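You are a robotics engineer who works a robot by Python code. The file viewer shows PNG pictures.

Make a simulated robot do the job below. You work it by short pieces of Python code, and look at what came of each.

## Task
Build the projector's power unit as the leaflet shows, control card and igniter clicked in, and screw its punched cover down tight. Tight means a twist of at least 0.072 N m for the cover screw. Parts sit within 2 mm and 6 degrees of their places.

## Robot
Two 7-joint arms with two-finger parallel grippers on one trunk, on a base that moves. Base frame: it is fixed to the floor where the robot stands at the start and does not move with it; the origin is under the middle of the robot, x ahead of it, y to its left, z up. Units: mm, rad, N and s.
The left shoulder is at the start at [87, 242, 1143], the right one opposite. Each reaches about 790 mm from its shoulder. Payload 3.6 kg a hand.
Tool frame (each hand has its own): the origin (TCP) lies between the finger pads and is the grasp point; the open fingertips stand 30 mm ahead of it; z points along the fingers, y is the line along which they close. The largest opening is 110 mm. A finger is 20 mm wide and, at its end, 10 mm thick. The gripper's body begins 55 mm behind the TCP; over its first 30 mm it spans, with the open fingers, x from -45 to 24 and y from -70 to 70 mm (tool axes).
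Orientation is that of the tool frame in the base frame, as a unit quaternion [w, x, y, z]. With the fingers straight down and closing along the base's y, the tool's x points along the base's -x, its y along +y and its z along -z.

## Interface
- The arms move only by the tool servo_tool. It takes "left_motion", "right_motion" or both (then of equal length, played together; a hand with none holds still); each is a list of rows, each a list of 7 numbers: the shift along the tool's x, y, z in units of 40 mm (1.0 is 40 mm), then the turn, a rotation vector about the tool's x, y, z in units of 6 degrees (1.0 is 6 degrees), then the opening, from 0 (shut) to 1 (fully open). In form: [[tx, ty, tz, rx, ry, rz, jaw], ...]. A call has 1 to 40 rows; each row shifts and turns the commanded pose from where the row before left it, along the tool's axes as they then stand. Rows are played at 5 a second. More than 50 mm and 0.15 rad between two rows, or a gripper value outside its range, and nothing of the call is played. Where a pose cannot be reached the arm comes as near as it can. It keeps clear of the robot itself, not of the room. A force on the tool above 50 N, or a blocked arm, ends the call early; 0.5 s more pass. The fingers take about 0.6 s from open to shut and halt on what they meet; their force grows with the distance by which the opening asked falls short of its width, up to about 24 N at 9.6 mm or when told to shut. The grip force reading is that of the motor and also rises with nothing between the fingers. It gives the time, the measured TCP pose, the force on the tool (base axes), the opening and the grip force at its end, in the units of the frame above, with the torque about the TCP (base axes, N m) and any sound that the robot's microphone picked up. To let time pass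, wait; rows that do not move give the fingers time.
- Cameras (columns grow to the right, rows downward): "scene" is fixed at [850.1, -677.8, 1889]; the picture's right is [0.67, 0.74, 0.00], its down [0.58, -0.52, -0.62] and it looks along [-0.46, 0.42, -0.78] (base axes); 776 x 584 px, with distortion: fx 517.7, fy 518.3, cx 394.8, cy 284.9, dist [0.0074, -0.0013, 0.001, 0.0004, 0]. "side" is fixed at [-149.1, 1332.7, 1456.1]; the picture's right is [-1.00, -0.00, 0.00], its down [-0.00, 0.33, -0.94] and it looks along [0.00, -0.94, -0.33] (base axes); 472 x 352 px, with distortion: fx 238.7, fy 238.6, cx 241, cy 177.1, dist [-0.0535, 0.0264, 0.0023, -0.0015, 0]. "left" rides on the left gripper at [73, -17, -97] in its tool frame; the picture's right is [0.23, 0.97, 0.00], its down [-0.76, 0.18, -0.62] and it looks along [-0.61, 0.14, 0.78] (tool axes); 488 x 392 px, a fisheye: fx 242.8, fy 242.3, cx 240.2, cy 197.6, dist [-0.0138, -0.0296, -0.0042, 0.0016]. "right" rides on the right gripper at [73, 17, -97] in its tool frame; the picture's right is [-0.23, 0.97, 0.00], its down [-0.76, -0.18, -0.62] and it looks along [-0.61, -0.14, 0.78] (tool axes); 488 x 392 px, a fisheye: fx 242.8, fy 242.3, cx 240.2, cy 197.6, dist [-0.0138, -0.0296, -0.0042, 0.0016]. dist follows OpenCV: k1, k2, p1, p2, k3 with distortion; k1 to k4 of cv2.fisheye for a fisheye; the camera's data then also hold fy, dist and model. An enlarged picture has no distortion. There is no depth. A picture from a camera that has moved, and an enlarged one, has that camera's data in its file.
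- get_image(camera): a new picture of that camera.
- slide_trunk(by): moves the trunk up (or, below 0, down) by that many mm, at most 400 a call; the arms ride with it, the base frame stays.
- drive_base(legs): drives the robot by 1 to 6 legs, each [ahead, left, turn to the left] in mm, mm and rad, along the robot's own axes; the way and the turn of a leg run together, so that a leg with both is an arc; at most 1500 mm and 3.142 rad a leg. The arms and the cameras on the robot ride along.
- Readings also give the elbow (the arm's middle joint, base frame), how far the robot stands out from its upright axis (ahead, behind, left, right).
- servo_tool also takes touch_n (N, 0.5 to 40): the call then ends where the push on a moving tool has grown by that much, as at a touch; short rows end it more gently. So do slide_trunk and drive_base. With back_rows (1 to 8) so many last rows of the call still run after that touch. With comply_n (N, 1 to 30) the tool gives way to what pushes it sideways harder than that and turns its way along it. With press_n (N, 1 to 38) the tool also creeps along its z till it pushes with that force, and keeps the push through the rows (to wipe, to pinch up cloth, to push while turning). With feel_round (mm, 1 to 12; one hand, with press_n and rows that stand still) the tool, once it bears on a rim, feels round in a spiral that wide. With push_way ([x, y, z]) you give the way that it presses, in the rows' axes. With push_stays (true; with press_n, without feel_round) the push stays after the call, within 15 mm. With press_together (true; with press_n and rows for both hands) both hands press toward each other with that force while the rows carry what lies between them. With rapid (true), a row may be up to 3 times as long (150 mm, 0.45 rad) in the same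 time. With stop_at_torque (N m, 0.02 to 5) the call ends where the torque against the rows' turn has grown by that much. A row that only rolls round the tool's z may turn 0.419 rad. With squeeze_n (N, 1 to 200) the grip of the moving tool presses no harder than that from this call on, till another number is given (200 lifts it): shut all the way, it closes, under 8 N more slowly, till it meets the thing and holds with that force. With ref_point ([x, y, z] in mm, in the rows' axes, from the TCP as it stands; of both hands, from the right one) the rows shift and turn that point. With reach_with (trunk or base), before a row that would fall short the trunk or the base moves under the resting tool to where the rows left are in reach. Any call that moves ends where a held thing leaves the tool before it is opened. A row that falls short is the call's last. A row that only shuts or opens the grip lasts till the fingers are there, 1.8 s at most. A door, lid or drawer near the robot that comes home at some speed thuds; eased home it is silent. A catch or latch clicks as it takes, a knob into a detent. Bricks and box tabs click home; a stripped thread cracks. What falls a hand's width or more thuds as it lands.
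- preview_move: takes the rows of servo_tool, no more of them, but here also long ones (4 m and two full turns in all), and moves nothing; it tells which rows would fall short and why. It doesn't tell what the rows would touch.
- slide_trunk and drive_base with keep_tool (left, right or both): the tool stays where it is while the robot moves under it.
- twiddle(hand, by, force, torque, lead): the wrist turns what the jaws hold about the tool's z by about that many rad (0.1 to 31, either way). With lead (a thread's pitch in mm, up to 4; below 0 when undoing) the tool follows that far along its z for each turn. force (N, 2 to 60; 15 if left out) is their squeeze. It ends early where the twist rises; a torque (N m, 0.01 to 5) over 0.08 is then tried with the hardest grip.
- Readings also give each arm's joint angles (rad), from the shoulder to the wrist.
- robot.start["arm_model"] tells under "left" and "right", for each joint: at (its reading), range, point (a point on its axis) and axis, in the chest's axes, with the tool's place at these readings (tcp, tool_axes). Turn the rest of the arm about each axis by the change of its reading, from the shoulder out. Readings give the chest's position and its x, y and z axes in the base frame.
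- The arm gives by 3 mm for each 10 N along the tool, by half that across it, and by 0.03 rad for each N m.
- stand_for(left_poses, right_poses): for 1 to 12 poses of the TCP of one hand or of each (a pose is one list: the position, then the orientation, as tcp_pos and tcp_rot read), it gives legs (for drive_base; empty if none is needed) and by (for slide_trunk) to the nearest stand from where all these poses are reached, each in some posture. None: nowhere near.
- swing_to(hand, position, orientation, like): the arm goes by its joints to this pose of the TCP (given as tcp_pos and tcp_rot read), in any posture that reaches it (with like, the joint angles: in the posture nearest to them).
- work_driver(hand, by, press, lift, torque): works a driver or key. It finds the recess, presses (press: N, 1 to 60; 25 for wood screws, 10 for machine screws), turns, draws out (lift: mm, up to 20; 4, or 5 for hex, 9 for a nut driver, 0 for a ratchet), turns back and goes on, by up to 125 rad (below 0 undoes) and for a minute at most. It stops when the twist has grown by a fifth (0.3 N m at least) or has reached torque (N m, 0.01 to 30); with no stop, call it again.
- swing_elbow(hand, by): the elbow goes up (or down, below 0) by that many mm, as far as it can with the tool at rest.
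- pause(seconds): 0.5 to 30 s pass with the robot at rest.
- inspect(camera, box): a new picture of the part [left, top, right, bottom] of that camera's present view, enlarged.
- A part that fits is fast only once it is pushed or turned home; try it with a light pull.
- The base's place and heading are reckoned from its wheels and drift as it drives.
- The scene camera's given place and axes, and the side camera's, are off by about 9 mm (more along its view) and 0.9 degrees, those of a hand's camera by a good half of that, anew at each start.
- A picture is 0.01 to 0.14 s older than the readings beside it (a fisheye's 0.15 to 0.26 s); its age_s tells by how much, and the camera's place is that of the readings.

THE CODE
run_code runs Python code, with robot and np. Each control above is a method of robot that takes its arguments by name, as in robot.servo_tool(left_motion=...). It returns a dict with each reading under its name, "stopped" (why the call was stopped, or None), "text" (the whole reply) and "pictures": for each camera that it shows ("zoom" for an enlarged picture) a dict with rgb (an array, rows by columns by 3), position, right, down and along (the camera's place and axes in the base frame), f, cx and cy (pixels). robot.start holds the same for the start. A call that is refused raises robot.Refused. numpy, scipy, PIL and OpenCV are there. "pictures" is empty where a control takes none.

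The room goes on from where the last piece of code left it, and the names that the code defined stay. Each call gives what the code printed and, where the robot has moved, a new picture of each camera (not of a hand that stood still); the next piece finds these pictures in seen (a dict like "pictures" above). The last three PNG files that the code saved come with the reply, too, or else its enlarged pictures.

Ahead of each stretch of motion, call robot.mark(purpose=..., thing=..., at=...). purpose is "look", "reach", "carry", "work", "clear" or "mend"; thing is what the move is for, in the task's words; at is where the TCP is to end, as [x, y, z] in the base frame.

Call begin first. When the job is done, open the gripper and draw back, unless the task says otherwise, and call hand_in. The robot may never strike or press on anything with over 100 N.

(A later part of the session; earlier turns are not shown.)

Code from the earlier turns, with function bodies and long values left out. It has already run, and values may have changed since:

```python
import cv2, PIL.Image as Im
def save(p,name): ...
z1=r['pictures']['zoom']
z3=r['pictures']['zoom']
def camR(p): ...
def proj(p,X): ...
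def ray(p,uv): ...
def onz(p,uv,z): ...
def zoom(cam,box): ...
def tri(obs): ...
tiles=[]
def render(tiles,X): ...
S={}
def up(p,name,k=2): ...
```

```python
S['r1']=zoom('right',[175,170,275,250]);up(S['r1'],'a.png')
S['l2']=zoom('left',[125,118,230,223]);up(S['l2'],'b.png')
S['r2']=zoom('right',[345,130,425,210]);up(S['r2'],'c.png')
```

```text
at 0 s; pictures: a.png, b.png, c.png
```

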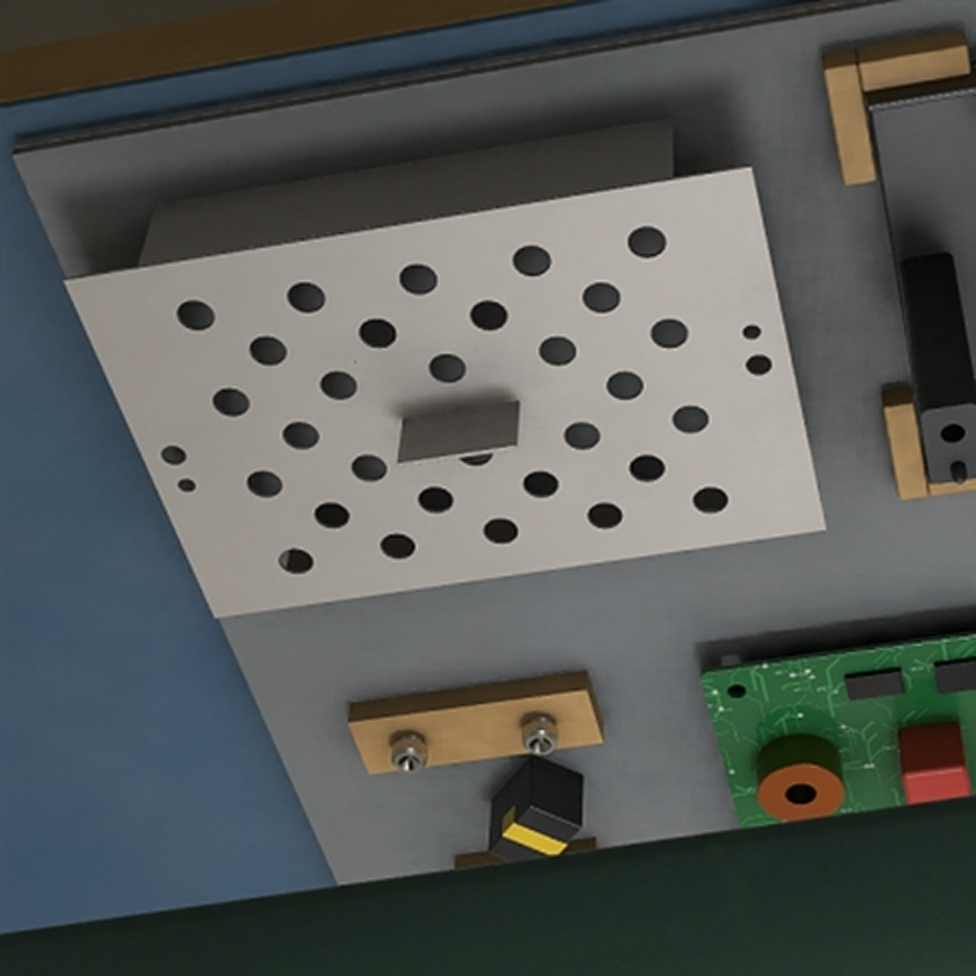

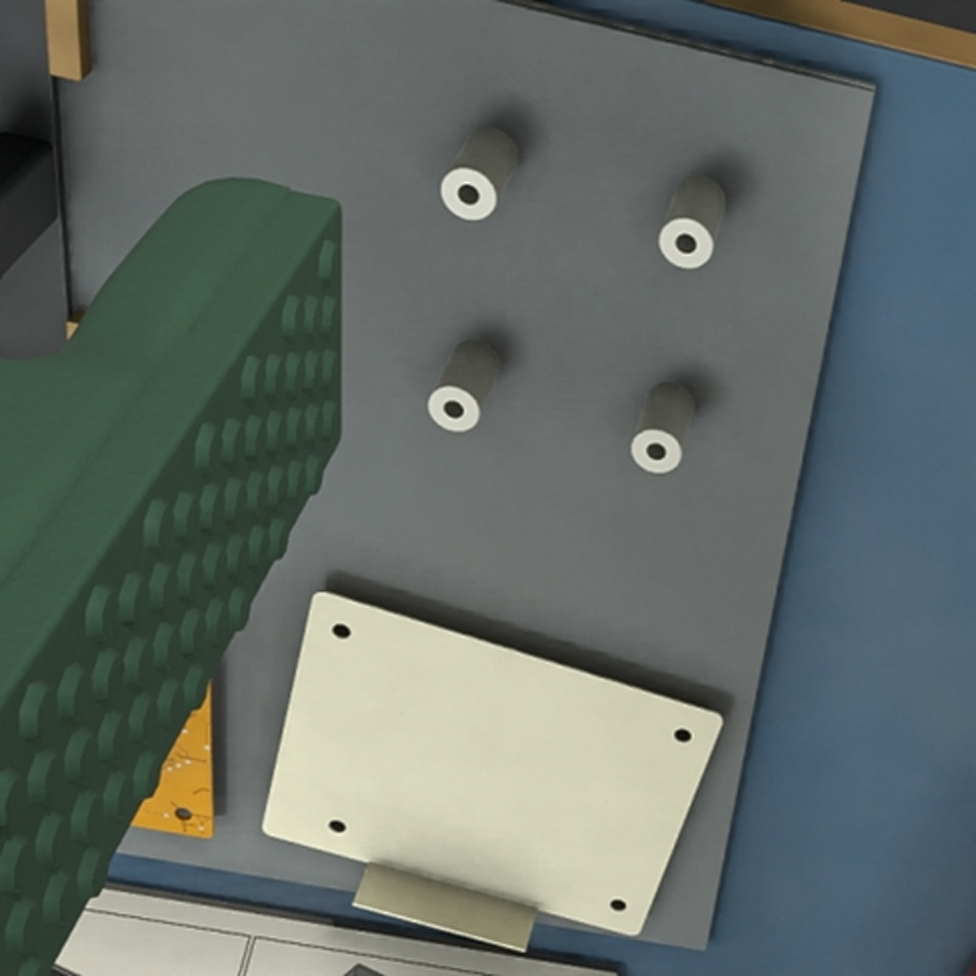

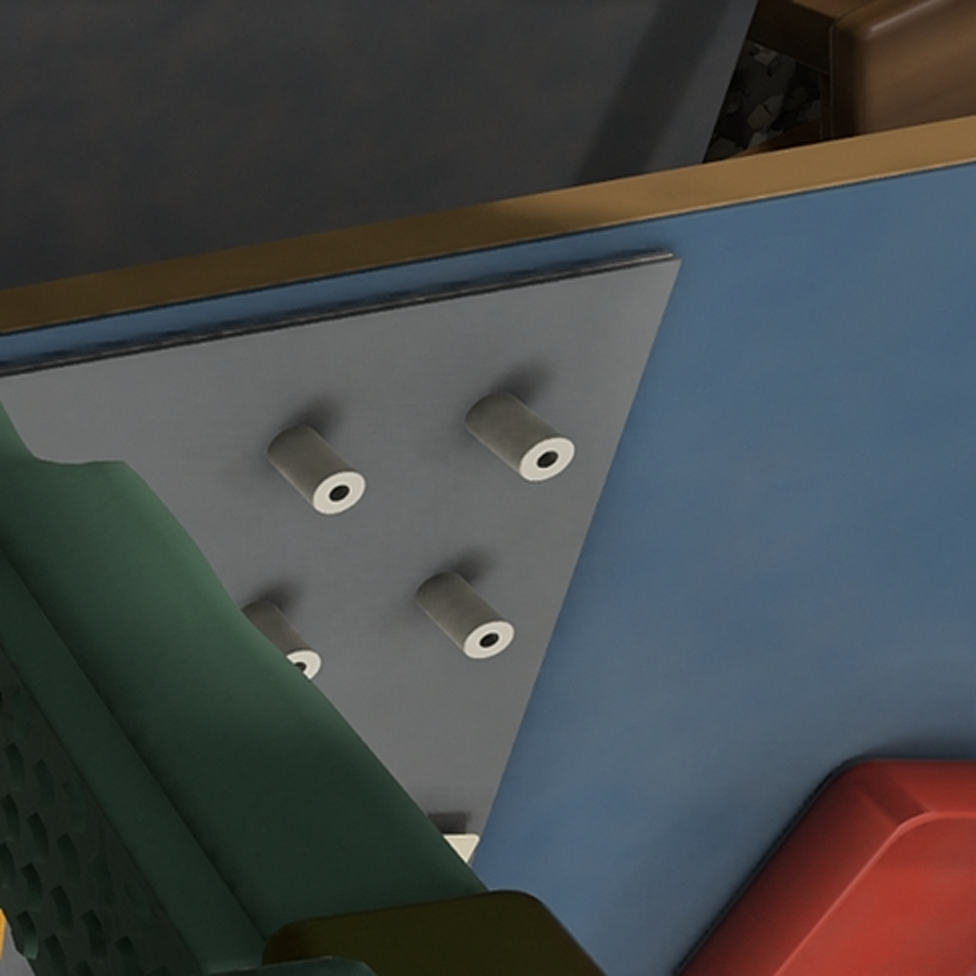

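```python
from scipy.spatial.transform import Rotation as Rot
from scipy.optimize import least_squares
OBS=[]  # (cam, station, pic, name, uv, sigma_px)
def add(cam,st,p,d,k=1,sig=0.7):
    q={a:b for a,b in p.items() if a!='rgb'}
    for n,uv in d.items(): OBS.append((cam,st,q,n,(np.array(uv,float)+.5)/k-.5,sig))
add('scene',None,S['ch'],dict(pnL=(399.5,123.5),pnR=(234.5,266),pfL=(542.5,242.5),pfR=(397.5,375.5),hL=(509.5,132),hR=(278.5,335.5),cbL=(196.5,438),csL=(178.5,421)))
add('scene',None,S['cv'],dict(cnL=(413,75),cfL=(614,262),cfR=(333,522),cnR=(133,316),cbL=(499.5,178),csL=(481.5,161),cbR=(244.5,404),csR=(263,423),qnL=(395.5,138.5),qfL=(541,275.5),qfR=(352.5,448),qnR=(207.5,300.5),ctL=(405,249),ctR=(352,294),mnR=(78,326)))
add('scene',None,S['sp'],dict(snL=(303,135.5),snR=(229,200),sfL=(413.5,219),sfR=(340,286),mnL=(274,76)))
add('scene',None,S['or'],dict(inL=(515,69),inR=(343,183.5),ifL=(654.5,201),ifR=(502,308.5),itL=(653,229),itR=(560,292),onL=(288.5,258.5),onR=(131.5,411.5),ofL=(446.5,387),ofR=(308,529),gnL=(68.5,472),mfL=(737,208)))
add('scene',None,S['sm'],dict(gnL=(493.5,18),gnR=(321,186),gfL=(652,159),gfR=(500.5,315.5),wL=(235.5,289),wR=(167.5,356)))
add('side',None,S['side'],dict(snL=(634,583),snR=(696,531),sfL=(497,581),sfR=(562,529),inL=(232,633),inR=(405,531),ifL=(76,619),ifR=(237,529),pnL=(834,387),pnR=(929,309),pfL=(676,386),pfR=(768,315),cnR=(1122,196),cfR=(936,193),cfL=(806,294),onL=(450,487),onR=(568,400),ofL=(289,485)),2.5)
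add('right','r0',S['r0'],dict(pnR=(264,485),pfR=(341,721),pfL=(716,667),hR=(205,676),cbL=(24,612),csL=(17.5,581.5),gnL=(359.5,869),onR=(500.5,849.5),onL=(878.5,798)),2)
add('left','l0',S['l0'],dict(pnR=(321,471),pnL=(659,547),pfR=(417,689),pfL=(684,743),hR=(249,590.5),hL=(708,686),cbL=(184,524),csL=(174.5,496.5),cnL=(154,364),cfL=(258,672),gnR=(241.5,790.5),gnL=(516,841.5),gfR=(327,943)),2)
add('left','l0',S['l1'],dict(cnR=(302,76),cnL=(686,164),cfL=(753,365),cfR=(430,301),qnR=(387,126),qnL=(638,183),qfL=(692.5,330),qfR=(470,285)),2)
add('right','r0',S['r1'],dict(cnR=(65,281),cnL=(751,167),cfL=(826,529),cfR=(217,617),qnR=(195.5,315),qnL=(647,241.5),qfL=(710.5,499.5),qfR=(296,561),cbL=(758.5,364.5),csL=(751.5,331.5),cbR=(173.5,455),csR=(187,485),gnR=(737,691),wL=(540,740),wR=(409,759),ctL=(517,446),ctR=(398,463),mnR=(14,155)),2)
add('left','l0',S['l2'],dict(snR=(468.5,194),snL=(686,243.5),sfR=(454,409),sfL=(656,451.5),inR=(341.5,631),inL=(683,735),ifR=(337.5,826),ifL=(618,905),ofL=(183.5,814),mnL=(875,91),itR=(353,905),itL=(526,950),mfL=(707,950)),2)
add('right','r0',S['r2'],dict(snR=(339.5,492.5),snL=(547,459),sfL=(489,639.5),mnL=(681,260)),2)
CAMS=['scene','side','left','right']
CAL={c:np.zeros(7) for c in CAMS}; STA={}; P={}
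def orth(M):
    u,_,v=np.linalg.svd(M);return u@v
def fix(cam,p,st=None,cal=None,e=None):
    c=(CAL[cam] if cal is None else cal).copy()
    if e is None and st in STA: e=STA[st]
    if e is not None: c[:6]+=e
    R0=orth(camR(p));R=Rot.from_rotvec(c[3:6]).as_matrix()@R0
    q=dict(p);q['position']=p['position']+c[:3]@R0;q['right'],q['down'],q['along']=R;q['f']=p['f']*(1+c[6]);return q
LEVEL=[['pnL','pnR','pfL','pfR'],['hL','hR'],['cnL','cnR','cfL','cfR','cbL','csL','cbR','csR','qnL','qnR','qfL','qfR'],['snL','snR','sfL','sfR'],['onL','onR','ofL','ofR'],['gnL','gnR','gfL','gfR'],['mnL','mnR','mfL'],['wL','wR'],['inL','inR','ifL','ifR']]
EXTRA=[]
from scipy.sparse import lil_matrix
def BA(show=True,sp=0.3,sr=0.001,sf=0.003):
    names=sorted({o[3] for o in OBS});sts=sorted({o[1] for o in OBS if o[1]})
    for n in names:
        if n not in P:
            oo=[(fix(o[0],o[2]),o[4]) for o in OBS if o[3]==n]
            P[n]=tri(oo)[0] if len({(o[0],o[1]) for o in OBS if o[3]==n})>1 else onz(oo[0][0],oo[0][1],850)
    x0=np.concatenate([CAL[c] for c in CAMS]+[STA.get(s,np.zeros(6)) for s in sts]+[P[n] for n in names])
    ci=np.array([CAMS.index(o[0]) for o in OBS]);si=np.array([sts.index(o[1]) if o[1] else len(sts) for o in OBS]);ni=np.array([names.index(o[3]) for o in OBS])
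    R0=np.array([orth(camR(o[2])) for o in OBS]);C0=np.array([o[2]['position'] for o in OBS]);F=np.array([o[2]['f'] for o in OBS]);CC=np.array([[o[2]['cx'],o[2]['cy']] for o in OBS]);UV=np.array([o[4] for o in OBS]);SG=np.array([o[5] for o in OBS])
    def un(x): return x[:28].reshape(4,7),x[28:28+6*len(sts)].reshape(-1,6),x[28+6*len(sts):].reshape(-1,3)
    def rep(x):
        c,s,X=un(x);e=c[ci,:6]+np.vstack([s,np.zeros(6)])[si]
        v=Rot.from_rotvec(e[:,3:]).apply(np.einsum('nij,nj->ni',R0,X[ni]-C0)-e[:,:3])
        return v[:,:2]/v[:,2:]*(F*(1+c[ci,6]))[:,None]+CC-UV
    pri=np.array([[6,6,10,.01,.01,.01,sf]]*2+[[3,3,5,.006,.006,.006,sf]]*2)
    def res(x):
        c,s,X=un(x);D=dict(zip(names,X))
        r=rep(x)/SG[:,None];r=r/(1+(r/3)**2)**.25
        out=[r.ravel(),(c/pri).ravel(),(s/np.array([sp]*3+[sr]*3)).ravel()]
        for L in LEVEL:
            z=np.array([D[n][2] for n in L if n in D]);out.append((z-z.mean())/0.1)
        for f in EXTRA: out.append(np.atleast_1d(f(D)))
        return np.concatenate(out)
    r=least_squares(res,x0,x_scale='jac',method='lm')
    c,s,X=un(r.x);CAL.update(zip(CAMS,c));STA.update(zip(sts,s));P.update(zip(names,X))
    sd=un(np.sqrt(np.abs(np.diag(np.linalg.pinv(r.jac.T@r.jac)))))
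    e=rep(r.x);print('rms px',np.sqrt((e**2).mean()).round(2),'worst',[(OBS[i][0],OBS[i][1],OBS[i][3],e[i].round(1)) for i in np.argsort(-np.abs(e).max(1))[:4]])
    for i,k in enumerate(CAMS): print(k,c[i,:3].round(2),(c[i,3:]*1000).round(1),'sd',sd[0][i,:3].round(1),(sd[0][i,3:]*1000).round(1))
    for i,k in enumerate(sts): print(k,s[i,:3].round(2),(s[i,3:]*1000).round(1))
    for i,n in enumerate(names):
        if show is True or (show and n[0] in show): print(n,X[i].round(2),sd[2][i].round(1))
np.set_printoptions(suppress=True,precision=3,linewidth=160)
BA()
```

```text
rms px 0.22 worst [('side', None, 'cfL', array([-1. ,  0.1])), ('side', None, 'cnR', array([ 0.9, -0.2])), ('left', 'l0', 'cnL', array([-0.8, -0.2])), ('scene', None, 'pfR', array([-0.6, -0.1]))]
scene [ -6.03   1.21 -12.12] [ 8.3  3.2 -7.7 -1.3] sd [3.7 3.6 6.3] [2.  2.5 2.5 2.8]
side [1.57 3.52 4.14] [ 3.3 -3.3  4.1  0. ] sd [4.6 4.  7.3] [1.7 2.9 2.7 2.9]
left [-3.63 -0.51  2.56] [ 0.1 -5.  -6.9  0.6] sd [2.2 2.1 2.9] [2.2 2.6 2.5 2.5]
right [ 5.08 -0.31 -5.44] [ 4.5 -2.8  9.  -0.8] sd [2.2 2.1 3.1] [2.4 2.5 2.4 2.7]
l0 [-0.04 -0.01  0.01] [ 0.  -0.1 -0.2]
r0 [ 0.05 -0.   -0.02] [ 0.1 -0.1  0.3]
cbL [ 595.03 -201.76  845.7 ] [3.  2.5 3.5]
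cbR [ 592.58 -331.71  845.72] [3.1 2.8 3.5]
cfL [ 644.76 -196.02  845.69] [3.1 2.5 3.5]
cfR [ 642.23 -339.18  845.7 ] [3.2 2.9 3.5]
cnL [ 545.31 -193.91  845.69] [2.8 2.4 3.5]
cnR [ 542.95 -337.58  845.7 ] [2.9 2.8 3.5]
csL [ 586.06 -201.52  845.71] [2.9 2.4 3.5]
csR [ 601.7  -331.85  845.71] [3.1 2.8 3.5]
ctL [ 594.35 -253.77  860.12] [3.  2.6 3.5]
ctR [ 593.43 -279.79  860.05] [3.  2.7 3.5]
gfL [ 778.2  -135.2   832.45] [3.5 2.6 3.6]
gfR [ 776.57 -218.28  832.44] [3.6 2.7 3.6]
gnL [ 708.06 -133.92  832.45] [3.3 2.5 3.6]
gnR [ 706.39 -227.94  832.45] [3.3 2.6 3.6]
hL [598.1  -33.73 876.59] [2.9 2.2 3.4]
hR [ 595.67 -163.7   876.61] [2.9 2.4 3.4]
ifL [790.14 119.18 831.5 ] [3.6 2.5 3.6]
ifR [776.47  37.45 831.5 ] [3.5 2.4 3.6]
inL [721.27 130.88 831.5 ] [3.3 2.4 3.6]
inR [705.64  38.32 831.51] [3.3 2.3 3.6]
itL [797.21  95.64 848.45] [3.6 2.5 3.5]
itR [788.41  46.6  849.71] [3.5 2.5 3.5]
mfL [812.62 147.04 821.95] [3.7 2.6 3.6]
mnL [534.03 152.2  821.95] [2.8 2.3 3.6]
mnR [ 525.22 -347.03  821.93] [2.9 2.9 3.6]
ofL [780.7   -5.3  832.13] [3.5 2.4 3.6]
ofR [778.83 -88.43 832.13] [3.5 2.5 3.6]
onL [710.59  -4.06 832.13] [3.3 2.3 3.6]
onR [708.86 -97.95 832.13] [3.3 2.4 3.6]
pfL [632.49 -52.31 859.33] [3.  2.3 3.4]
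pfR [ 631.09 -135.41  859.32] [3.  2.4 3.4]
pnL [562.79 -50.95 859.35] [2.8 2.2 3.4]
pnR [ 561.12 -144.97  859.36] [2.8 2.3 3.4]
qfL [ 630.56 -219.43  845.71] [3.1 2.5 3.5]
qfR [ 628.86 -315.49  845.73] [3.1 2.8 3.5]
qnL [ 558.66 -218.03  845.7 ] [2.9 2.5 3.5]
qnR [ 556.8  -314.04  845.72] [3.  2.8 3.5]
sfL [622.89 115.65 846.76] [3.  2.3 3.5]
sfR [622.13  67.77 846.74] [3.  2.2 3.5]
snL [568.   116.76 846.76] [2.8 2.3 3.5]
snR [567.11  68.84 846.75] [2.8 2.2 3.5]
wL [ 710.35 -278.85  835.55] [3.4 2.8 3.6]
wR [ 709.89 -312.99  835.56] [3.4 2.9 3.6]
at 0 s; pictures: none, as the robot has not moved
```

```python
def F(cam,key,st=None): return fix(cam,S[key],st)
def k2(uv,k=2): return (np.array(uv,float)+.5)/k-.5
so,sm,ch,cv_,sd_=F('scene','or'),F('scene','sm'),F('scene','ch'),F('scene','cv'),F('side','side')
r0,r1,l0,l1,l2=F('right','r0','r0'),F('right','r1','r0'),F('left','l0','l0'),F('left','l1','l0'),F('left','l2','l0')
def T(n,*o):
    X,e=tri(o);print(n,X.round(1),np.round(e,1));return X
T('drv tip',(l1,k2((565,599))),(sd_,k2((550,197),2.5)))
T('drv neck',(l1,k2((375,581))),(sd_,k2((645,127),2.5)))
T('drv end',(l1,k2((148,557))),(sd_,k2((738,59),2.5)))
print('table far right corner',onz(l1,k2((243,673)),819),onz(sd_,k2((558,61),2.5),819))
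sc=fix('scene',robot.start['pictures']['scene']);print('table near corners',onz(sc,[(299,512),(618,240)],819))
zz1,zz3=fix('scene',z1),fix('side',z3)
for a,b in [((772,27),(59,122)),((390,527),(296,42)),((43,433),(424,203)),((387,63),(240,322))]: T('leaf',(zz1,a),(zz3,b))
T('slot top fR',(so,(203,368)),(r0,k2((629,874))))
T('slot top fL',(so,(260,311)),(r0,k2((761,858))))
T('slot top nL',(so,(250,302)),(r0,k2((759,841))))
T('slot top nR',(so,(193,358)),(r0,k2((627,857))))
T('frame nL',(sm,(541,61)),(l0,k2((515,889))),(r0,k2((358,941))))
T('frame nR',(sm,(505,96)),(l0,k2((455,882))),(r0,k2((281,950))))
T('frame fL',(sm,(599,113)),(l0,k2((524,945))))
T('frame fR',(sm,(564,149)),(l0,k2((466,938))))
T('red nL',(sm,(474,115)),(l0,k2((389,879))))
T('red nR',(sm,(443,146)),(l0,k2((342,874))))
T('red fL',(sm,(541,175)),(l0,k2((404,946))))
T('red fR',(sm,(510,207)),(l0,k2((359,941))))
T('ign a',(sm,(265,336)),(r1,k2((530,805))))
T('ign b',(sm,(312,338)),(r1,k2((583,826))))
print(onz(sm,[(265,336),(312,338),(317,402),(270,400)],839))
T('card top L',(sm,(370,427)),(l0,k2((122,914))))
T('card top R',(sm,(313,486)),(l0,k2((40,905))))
T('pin base nR',(ch,(223,311)),(r0,k2((244,396))))
T('pin base fR',(ch,(382,419)),(r0,k2((321,630))))
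def ortho(pics,c,half,z,s=4):
    n=int(2*half[0]*s);m=int(2*half[1]*s)
    gy,gx=np.meshgrid(c[1]+half[1]-np.arange(m)/s,c[0]+half[0]-np.arange(n)/s)
    return render(pics,np.stack([gx,gy,np.full_like(gx,z)],-1))
ft=[fix('scene',t) for t in tiles]
save(ortho(ft,(680,-100),(170,260),832,3),'a.png')
up(zoom('left',[35,160,65,190]),'b.png');up(zoom('side',[110,175,132,189]),'c.png')
```

```text
drv tip [ 874.  -393.2  822.4] [1.2 1.2]
drv neck [ 876.5 -499.   826.9] [0. 0.]
drv end [ 883.4 -623.8  827.8] [0.2 0.2]
table far right corner [1005.449 -653.09   819.   ] [1004.148 -645.209  819.   ]
table near corners [[ 514.358 -646.677  819.   ]
 [ 530.147  450.688  819.   ]]
leaf [ 979.2  118.8 1079.7] [0.6 0.6]
leaf [ 971.4 -301.3 1080. ] [0.6 0.6]
leaf [ 821.2 -297.6  819.2] [0.1 0.1]
leaf [829.7 119.9 821.9] [0.5 0.5]
slot top fR [717.  -68.  839.1] [0.7 0.7]
slot top fL [717.4 -35.  840.2] [0. 0.]
slot top nL [712.5 -34.8 839.3] [0.5 0.5]
slot top nR [711.9 -67.6 838.3] [0.1 0.1]
frame nL [ 729.9 -136.8  836.3] [0.4 1.1 0.9]
frame nR [ 729.4 -157.2  837.2] [0.5 0.3 0.2]
frame fL [ 755.9 -137.7  837.3] [0.1 0.1]
frame fR [ 755.7 -158.2  839. ] [0.1 0.1]
red nL [ 727.1 -175.   845.3] [0.8 0.8]
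red nR [ 727.4 -191.6  845.7] [0.1 0.1]
red fL [ 756.9 -176.   847.9] [0.1 0.1]
red fR [ 757.3 -192.5  848.1] [0.6 0.6]
ign a [ 728.1 -285.7  840.5] [0.2 0.2]
ign b [ 739.1 -274.5  840.3] [0.1 0.1]
[[ 727.984 -285.     839.   ]
 [ 739.064 -273.891  839.   ]
 [ 753.865 -289.111  839.   ]
 [ 742.929 -300.09   839.   ]]
card top L [ 770.8 -283.6  841.1] [0.4 0.4]
card top R [ 771.1 -311.8  842.1] [0.5 0.5]
pin base nR [ 561.4 -145.1  825.2] [0.1 0.1]
pin base fR [ 631.7 -135.4  825.3] [0.1 0.1]
at 0 s; pictures: a.png, b.png, c.png
```

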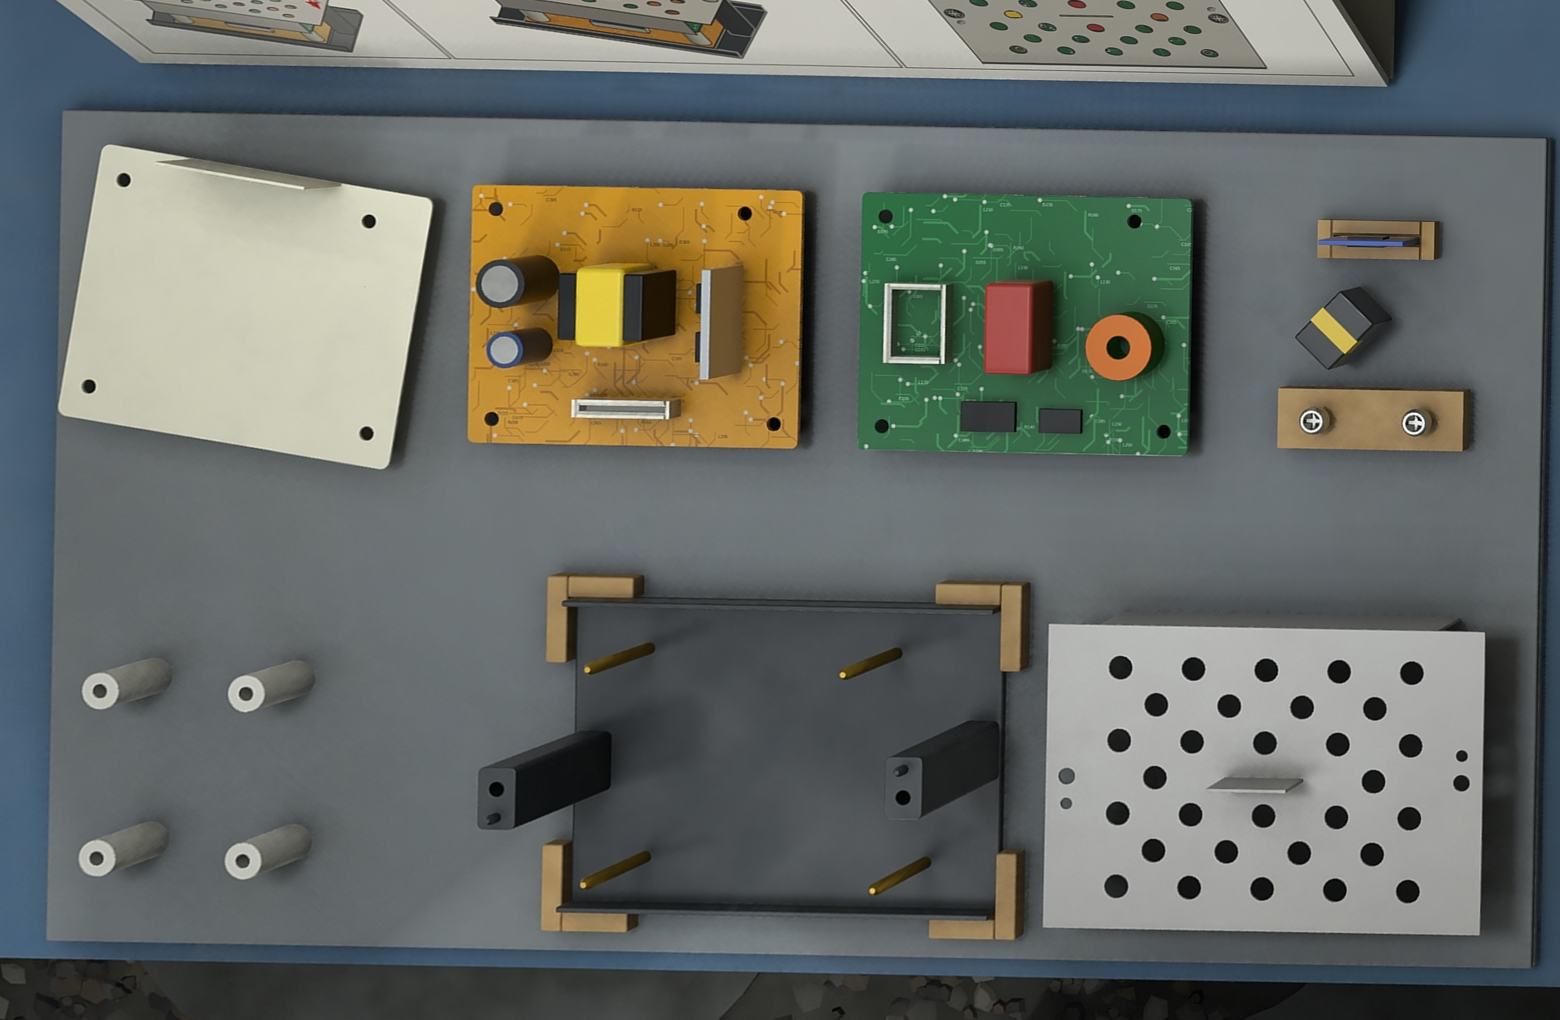

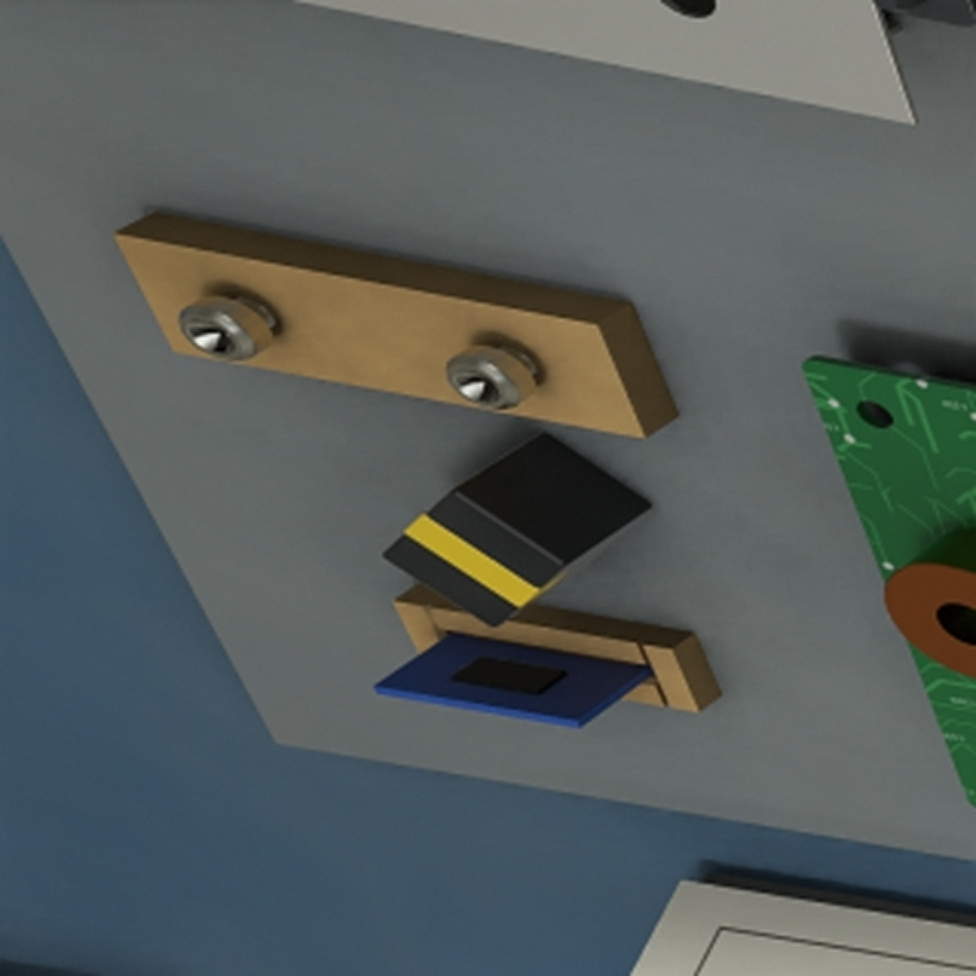

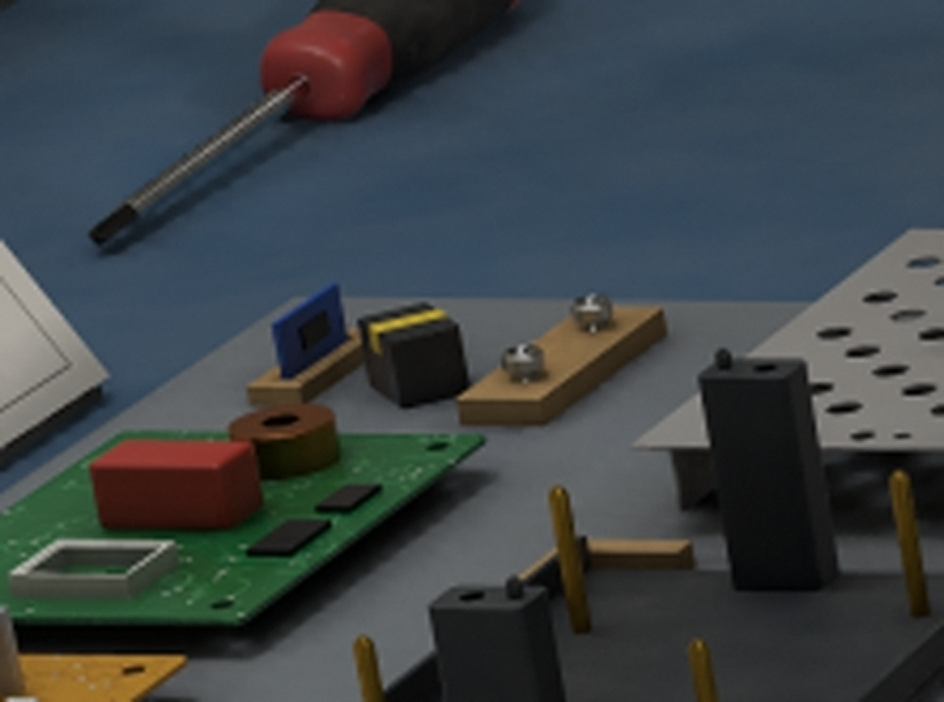

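```python
R_DOWN=np.diag([-1.,1,-1])
def Rz(d): return Rot.from_euler('z',d,degrees=True).as_matrix()
def down(psi): return Rz(psi)@R_DOWN
def quat(R): q=Rot.from_matrix(R).as_quat();return [float(q[3]),float(q[0]),float(q[1]),float(q[2])]
def qR(q): return Rot.from_quat([q[1],q[2],q[3],q[0]]).as_matrix()
def pose(p,R): return [float(v) for v in p]+quat(R)
LP=[pose((793,71,865),down(-100)),pose((641,-99,860),down(-91)),pose((748,-52,866),down(-91)),pose((568,117,858),down(-45)),pose((561,-145,865),down(-1)),pose((597,-99,1000),down(-1))]
RP=[pose((771,-298,860),down(-1)),pose((742,-183,865),down(-1)),pose((594,-267,878),down(89)),pose((568,-99,865),down(-1)),pose((598,-34,1100),down(0)),pose((741,-287,860),down(-45))]
print(robot.stand_for(left_poses=LP,right_poses=RP)['text'])
print(robot.stand_for(left_poses=LP+RP)['text'])
Rh=np.array([[0,0,1],[1,0,0],[0,1,0.]]).T  # x up, y=+X, z=+Y
print(np.linalg.det(Rh))
print(robot.stand_for(right_poses=[pose((882,-600,832),Rh)])['text'])
print(robot.stand_for(right_poses=RP+[pose((882,-600,832),Rh)])['text'])
print(robot.stand_for(right_poses=RP+[pose((878,-530,850),down(-90))])['text'])
up(zoom('side',[130,220,280,335]),'a.png');save(zoom('scene',[310,300,470,420]),'b.png')
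print(onz(sc,[(448,334),(442,352),(357,407),(342,390)],30), onz(sc,[(420,372),(400,385),(436,355)],150))
```

```text
legs: [[225.0, -75.0, 0.0]]
by: 0.0
legs: [[150.0, -225.0, 0.0], [0.0, 0.0, -0.262]]
by: -100.0
1.0
legs: [[225.0, -450.0, 0.0], [0.0, 0.0, 0.262]]
by: -200.0
legs: [[225.0, -525.0, 0.0], [0.0, 0.0, 1.047]]
by: -100.0
legs: [[225.0, -225.0, 0.0], [0.0, 0.0, 0.262]]
by: -100.0
[[ 110.272  276.861   30.   ]
 [ 155.132  194.608   30.   ]
 [ 104.828 -223.721   30.   ]
 [   8.979 -221.307   30.   ]] [[204.881  13.893 150.   ]
 [193.585 -78.917 150.   ]
 [193.603 111.161 150.   ]]
at 0 s; pictures: scene, side, a.png, b.png
```

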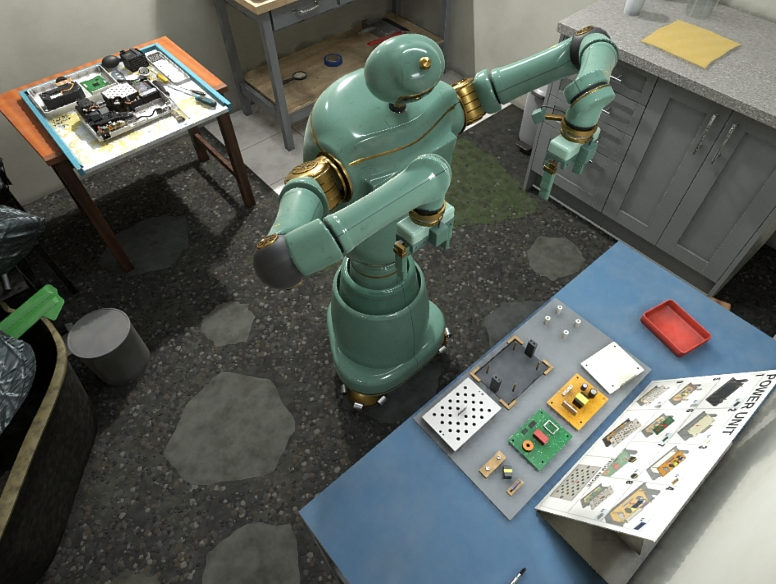

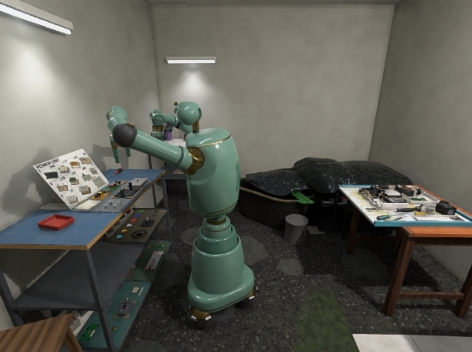

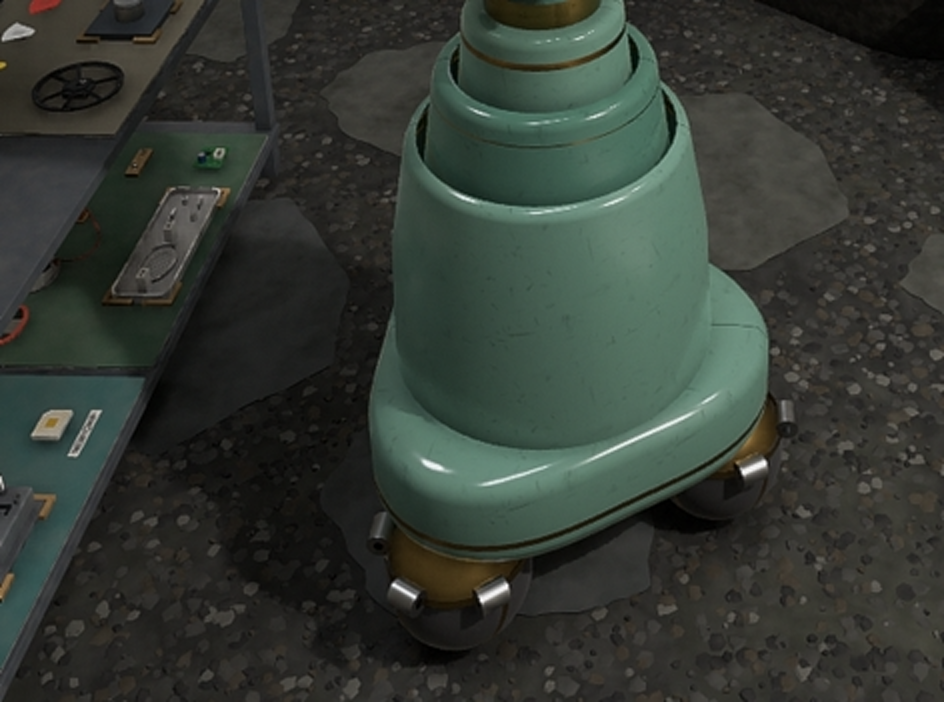

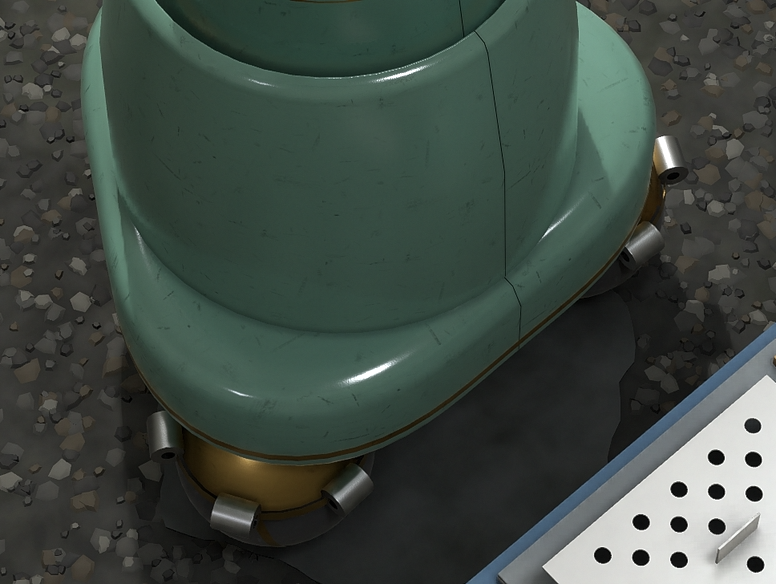

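```python
AM=robot.start['arm_model']
def fk(h,q,full=False):
    m=AM[h];R=np.eye(3);t=np.zeros(3);pts=[];axs=[]
    for i in range(7):
        a=np.array(m['axis'][i]);a=a/np.linalg.norm(a);p=np.array(m['point'][i])
        pts.append(R@p+t);axs.append(R@a)
        Ri=Rot.from_rotvec(a*(q[i]-m['at'][i])).as_matrix()
        t=R@(p-Ri@p)+t;R=R@Ri
    tcp=R@np.array(m['tcp'])+t;Rt=R@orth(np.array(m['tool_axes']).T)
    return (tcp,Rt,np.array(pts),np.array(axs)) if full else (tcp,Rt)
def ik(h,q,p,R,cp,cR,n=30):
    q=np.array(q,float);p=cR.T@(np.array(p)-cp);R=cR.T@R;rg=np.array(AM[h]['range'])
    for i in range(n):
        t,Rt,pts,axs=fk(h,q,True)
        e=np.r_[(p-t)/300,Rot.from_matrix(R@Rt.T).as_rotvec()]
        if np.linalg.norm(e)<1e-4:break
        J=np.vstack([np.cross(axs,t-pts).T/300,axs.T])
        dq=J.T@np.linalg.solve(J@J.T+1e-3*np.eye(6),e);dq*=min(1,.3/np.abs(dq).max())
        q=np.clip(q+dq,rg[:,0],rg[:,1])
    return q,np.linalg.norm(e[:3])*300,np.linalg.norm(e[3:]),cp+cR@pts[3]
st=robot.start
cR0=orth(np.array(st['chest axes']).T);cp0=np.array(st['chest position'])
def sim(h,poses,cp,cR,q=None):
    q=np.array(st[h+'_joint angles'] if q is None else q);t,R=fk(h,q);t=cp+cR@t;R=cR@R
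    for ps in poses:
        p1=np.array(ps[:3]);R1=qR(ps[3:]);w=Rot.from_matrix(R1@R.T).as_rotvec()
        for s in np.linspace(0,1,15): q,ep,er,el=ik(h,q,t+(p1-t)*s,Rot.from_rotvec(w*s).as_matrix()@R,cp,cR)
        t,R=p1,R1;print(h,p1,q.round(2),round(ep,1),round(er,3),el.round())
for h in ['left','right']:
    t,R,pts,_=fk(h,AM[h]['at'],True);print(h,np.linalg.norm(pts[3]-pts[1]),np.linalg.norm(pts[5]-pts[3]),np.linalg.norm(t-pts[5]),cp0+cR0@t)
sim('left',LP,cp0+[240,-100,-30],cR0);sim('right',RP+[pose((878,-530,850),down(-90))],cp0+[240,-100,-30],cR0)
up(zoom('side',[95,95,150,170]),'a.png');save(zoom('scene',[505,90,635,210]),'b.png');save(zoom('scene',[370,190,480,280]),'c.png')
```

```text
left 313.4130182363202 289.45355413261035 190.04509991052126 [ 439.046  173.    1164.557]
right 313.32138452394213 289.5417413776466 190.00784194343137 [ 369.122 -180.    1123.401]
left [793.  71. 865.] [ 1.41  0.54 -1.22  1.52  1.98 -2.11 -0.12] 0.0 0.0 [ 594.  279. 1025.]
left [641. -99. 860.] [ 1.48  0.25 -1.49  1.88  2.01 -2.05  0.71] 0.0 0.0 [ 624.  189. 1030.]
left [748. -52. 866.] [ 1.47  0.3  -1.36  1.56  2.   -2.08  0.33] 0.0 0.0 [ 621.  207. 1030.]
left [568. 117. 858.] [ 1.42  1.05 -1.49  2.48  1.92 -1.91  1.25] 0.0 0.0 [ 497.  398. 1055.]
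left [ 561. -145.  865.] [ 1.63  0.07 -1.66  1.99  2.01 -1.86  2.51] 0.0 0.0 [ 636.  134. 1070.]
left [ 597.  -99. 1000.] [ 1.94  0.24 -1.48  2.01  2.44 -1.97  2.41] 0.0 0.0 [ 630.  188. 1172.]
right [ 771. -298.  860.] [ 1.7   0.68 -1.69  1.64 -2.15  1.71 -2.68] 0.0 0.0 [ 586. -516. 1094.]
right [ 742. -183.  865.] [ 1.69  0.42 -1.66  1.66 -2.19  1.76 -2.43] 0.0 0.0 [ 621. -444. 1089.]
right [ 594. -267.  878.] [ 2.51  0.38 -2.57  2.36 -1.61  0.75 -3.  ] 11.6 0.336 [ 559. -442. 1296.]
right [568. -99. 865.] [ 2.37 -0.11 -2.26  2.11 -1.45  0.78 -1.5 ] 0.0 0.0 [ 588. -287. 1274.]
right [ 598.  -34. 1100.] [ 2.66 -0.02 -1.9   1.66 -1.09  1.52 -2.21] 0.0 0.0 [ 526. -308. 1351.]
right [ 741. -287.  860.] [ 2.28  0.4  -2.54  1.78 -1.36  0.95 -1.66] 0.0 0.0 [ 592. -449. 1238.]
right [ 878. -530.  850.] [ 1.89  0.52 -2.53  0.64 -1.14  1.41 -2.08] 0.0 0.0 [ 606. -482. 1126.]
at 0 s; pictures: a.png, b.png, c.png
```

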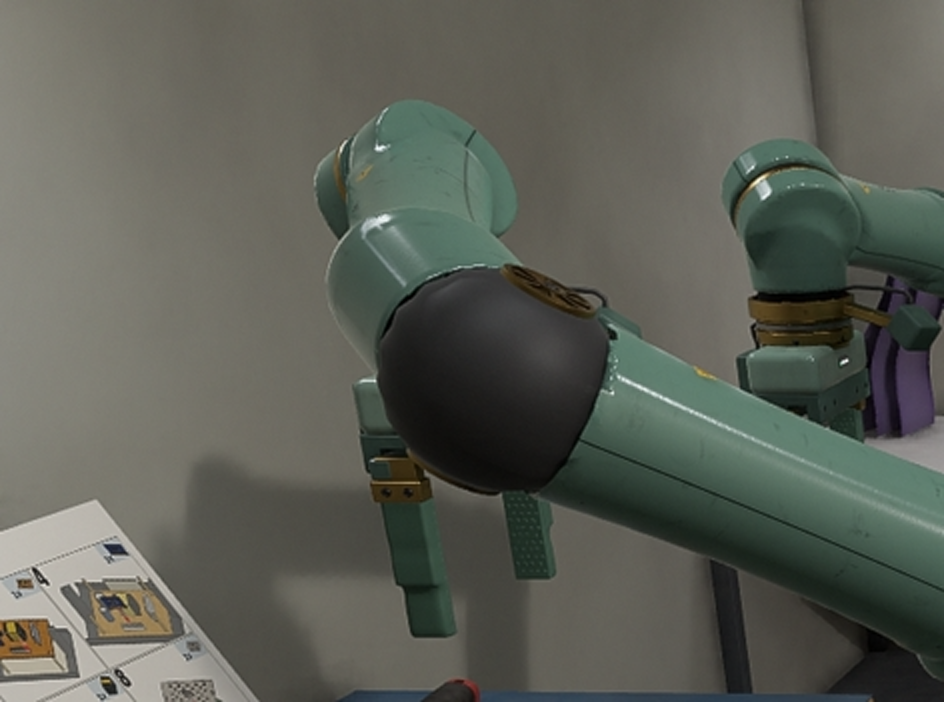

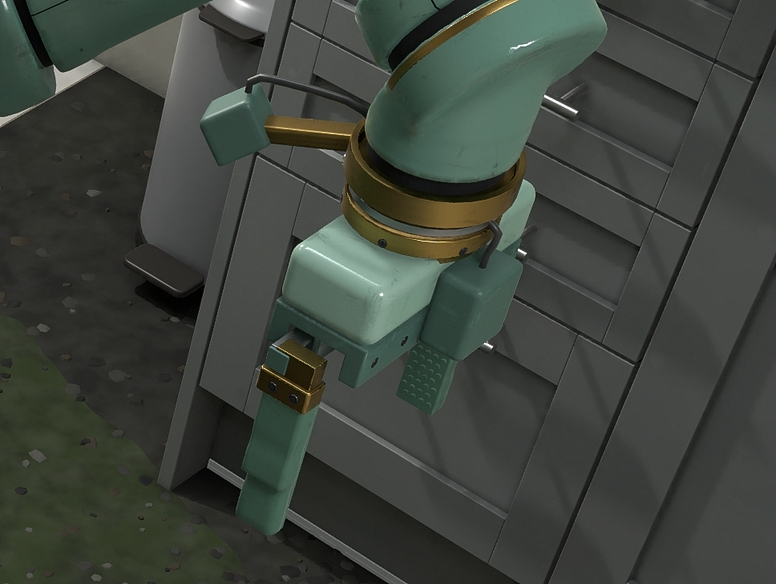

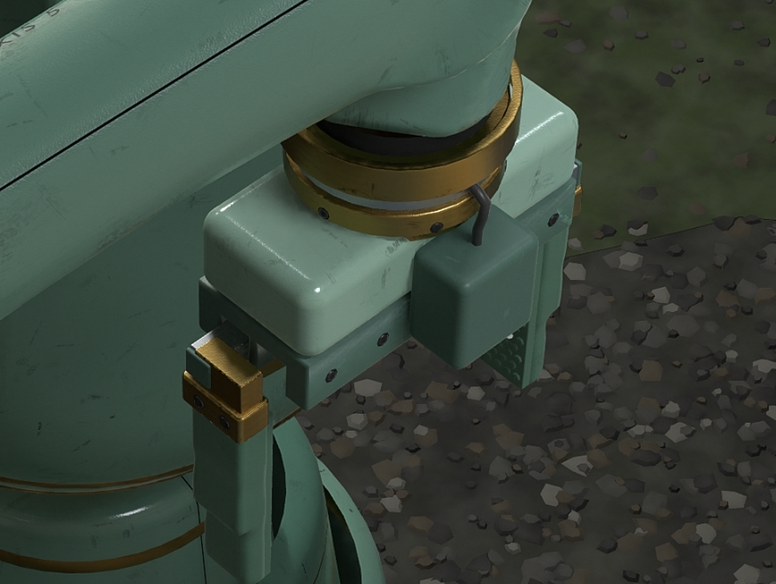

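```python
NOM={'left':(np.array([73,-17,-97.]),None),'right':(np.array([73,17,-97.]),None)}
def nomR(h):
    c=NOM[h][0];a=np.array([-.61,-.14*np.sign(c[1]),.78]);hd=-c[:2]/np.linalg.norm(c[:2]);s=0.6222
    a=np.r_[hd*s,np.sqrt(1-s*s)];r=np.array([hd[1],-hd[0],0]);return np.array([r,np.cross(a,r),a])
print(nomR('left'),nomR('right'))
def fishproj(p,X):
    c=(np.asarray(X,float)-p['position'])@camR(p).T;r=np.hypot(c[...,0],c[...,1]);th=np.arctan2(r,c[...,2]);k=[-0.0138,-0.0296,-0.0042,0.0016]
    td=th*(1+k[0]*th**2+k[1]*th**4+k[2]*th**6+k[3]*th**8)
    return np.stack([242.8*td*c[...,0]/r+240.2,242.3*td*c[...,1]/r+197.6],-1)
def toolcam(h,p,cal=None):
    q=dict(p);q['position']=NOM[h][0];q['right'],q['down'],q['along']=nomR(h);return fix(h,q,cal=cal)
def draw(p,lines=(),pts=(),k=2,gain=1):
    im=cv2.resize(p['rgb'],None,fx=k,fy=k,interpolation=cv2.INTER_CUBIC)
    if gain!=1: im=(255*(im/255.)**(1/gain)).astype(np.uint8)
    for L in lines:
        u=((proj(p,np.array(L))+.5)*k-.5)*16;cv2.polylines(im,[u.round().astype(np.int32)],False,(255,0,255),1,cv2.LINE_AA,4)
    for X in pts:
        u=((proj(p,X)+.5)*k-.5)*16;cv2.circle(im,tuple(int(v) for v in u.round()),40,(255,0,0),1,cv2.LINE_AA,4)
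    return im
def fingers(gap):
    L=[]
    for s in (1,-1):
        y=s*gap/2;L+=[[(10,y,-30),(10,y,30),(-10,y,30),(-10,y,-30)],[(10,y,30),(10,y+s*10,30),(10,y+s*10,10)]]
    return L
FZ={}
for h,n in (('left','a.png'),('right','b.png')):
    tc=toolcam(h,st['pictures'][h]);ims=[]
    for s in (-1,1):
        u=fishproj(tc,[0,s*58,12]);z=zoom(h,[u[0]-41,u[1]-41,u[0]+41,u[1]+41]);FZ[h,s]=z
        ims.append(draw(toolcam(h,z),fingers(110),gain=1.6))
    save(np.hstack(ims),n)
```

```text
[[ 0.227  0.974  0.   ]
 [-0.762  0.178 -0.622]
 [-0.606  0.141  0.783]] [[-0.227  0.974  0.   ]
 [-0.762 -0.178 -0.622]
 [-0.606 -0.141  0.783]]
at 0 s; pictures: a.png, b.png
```

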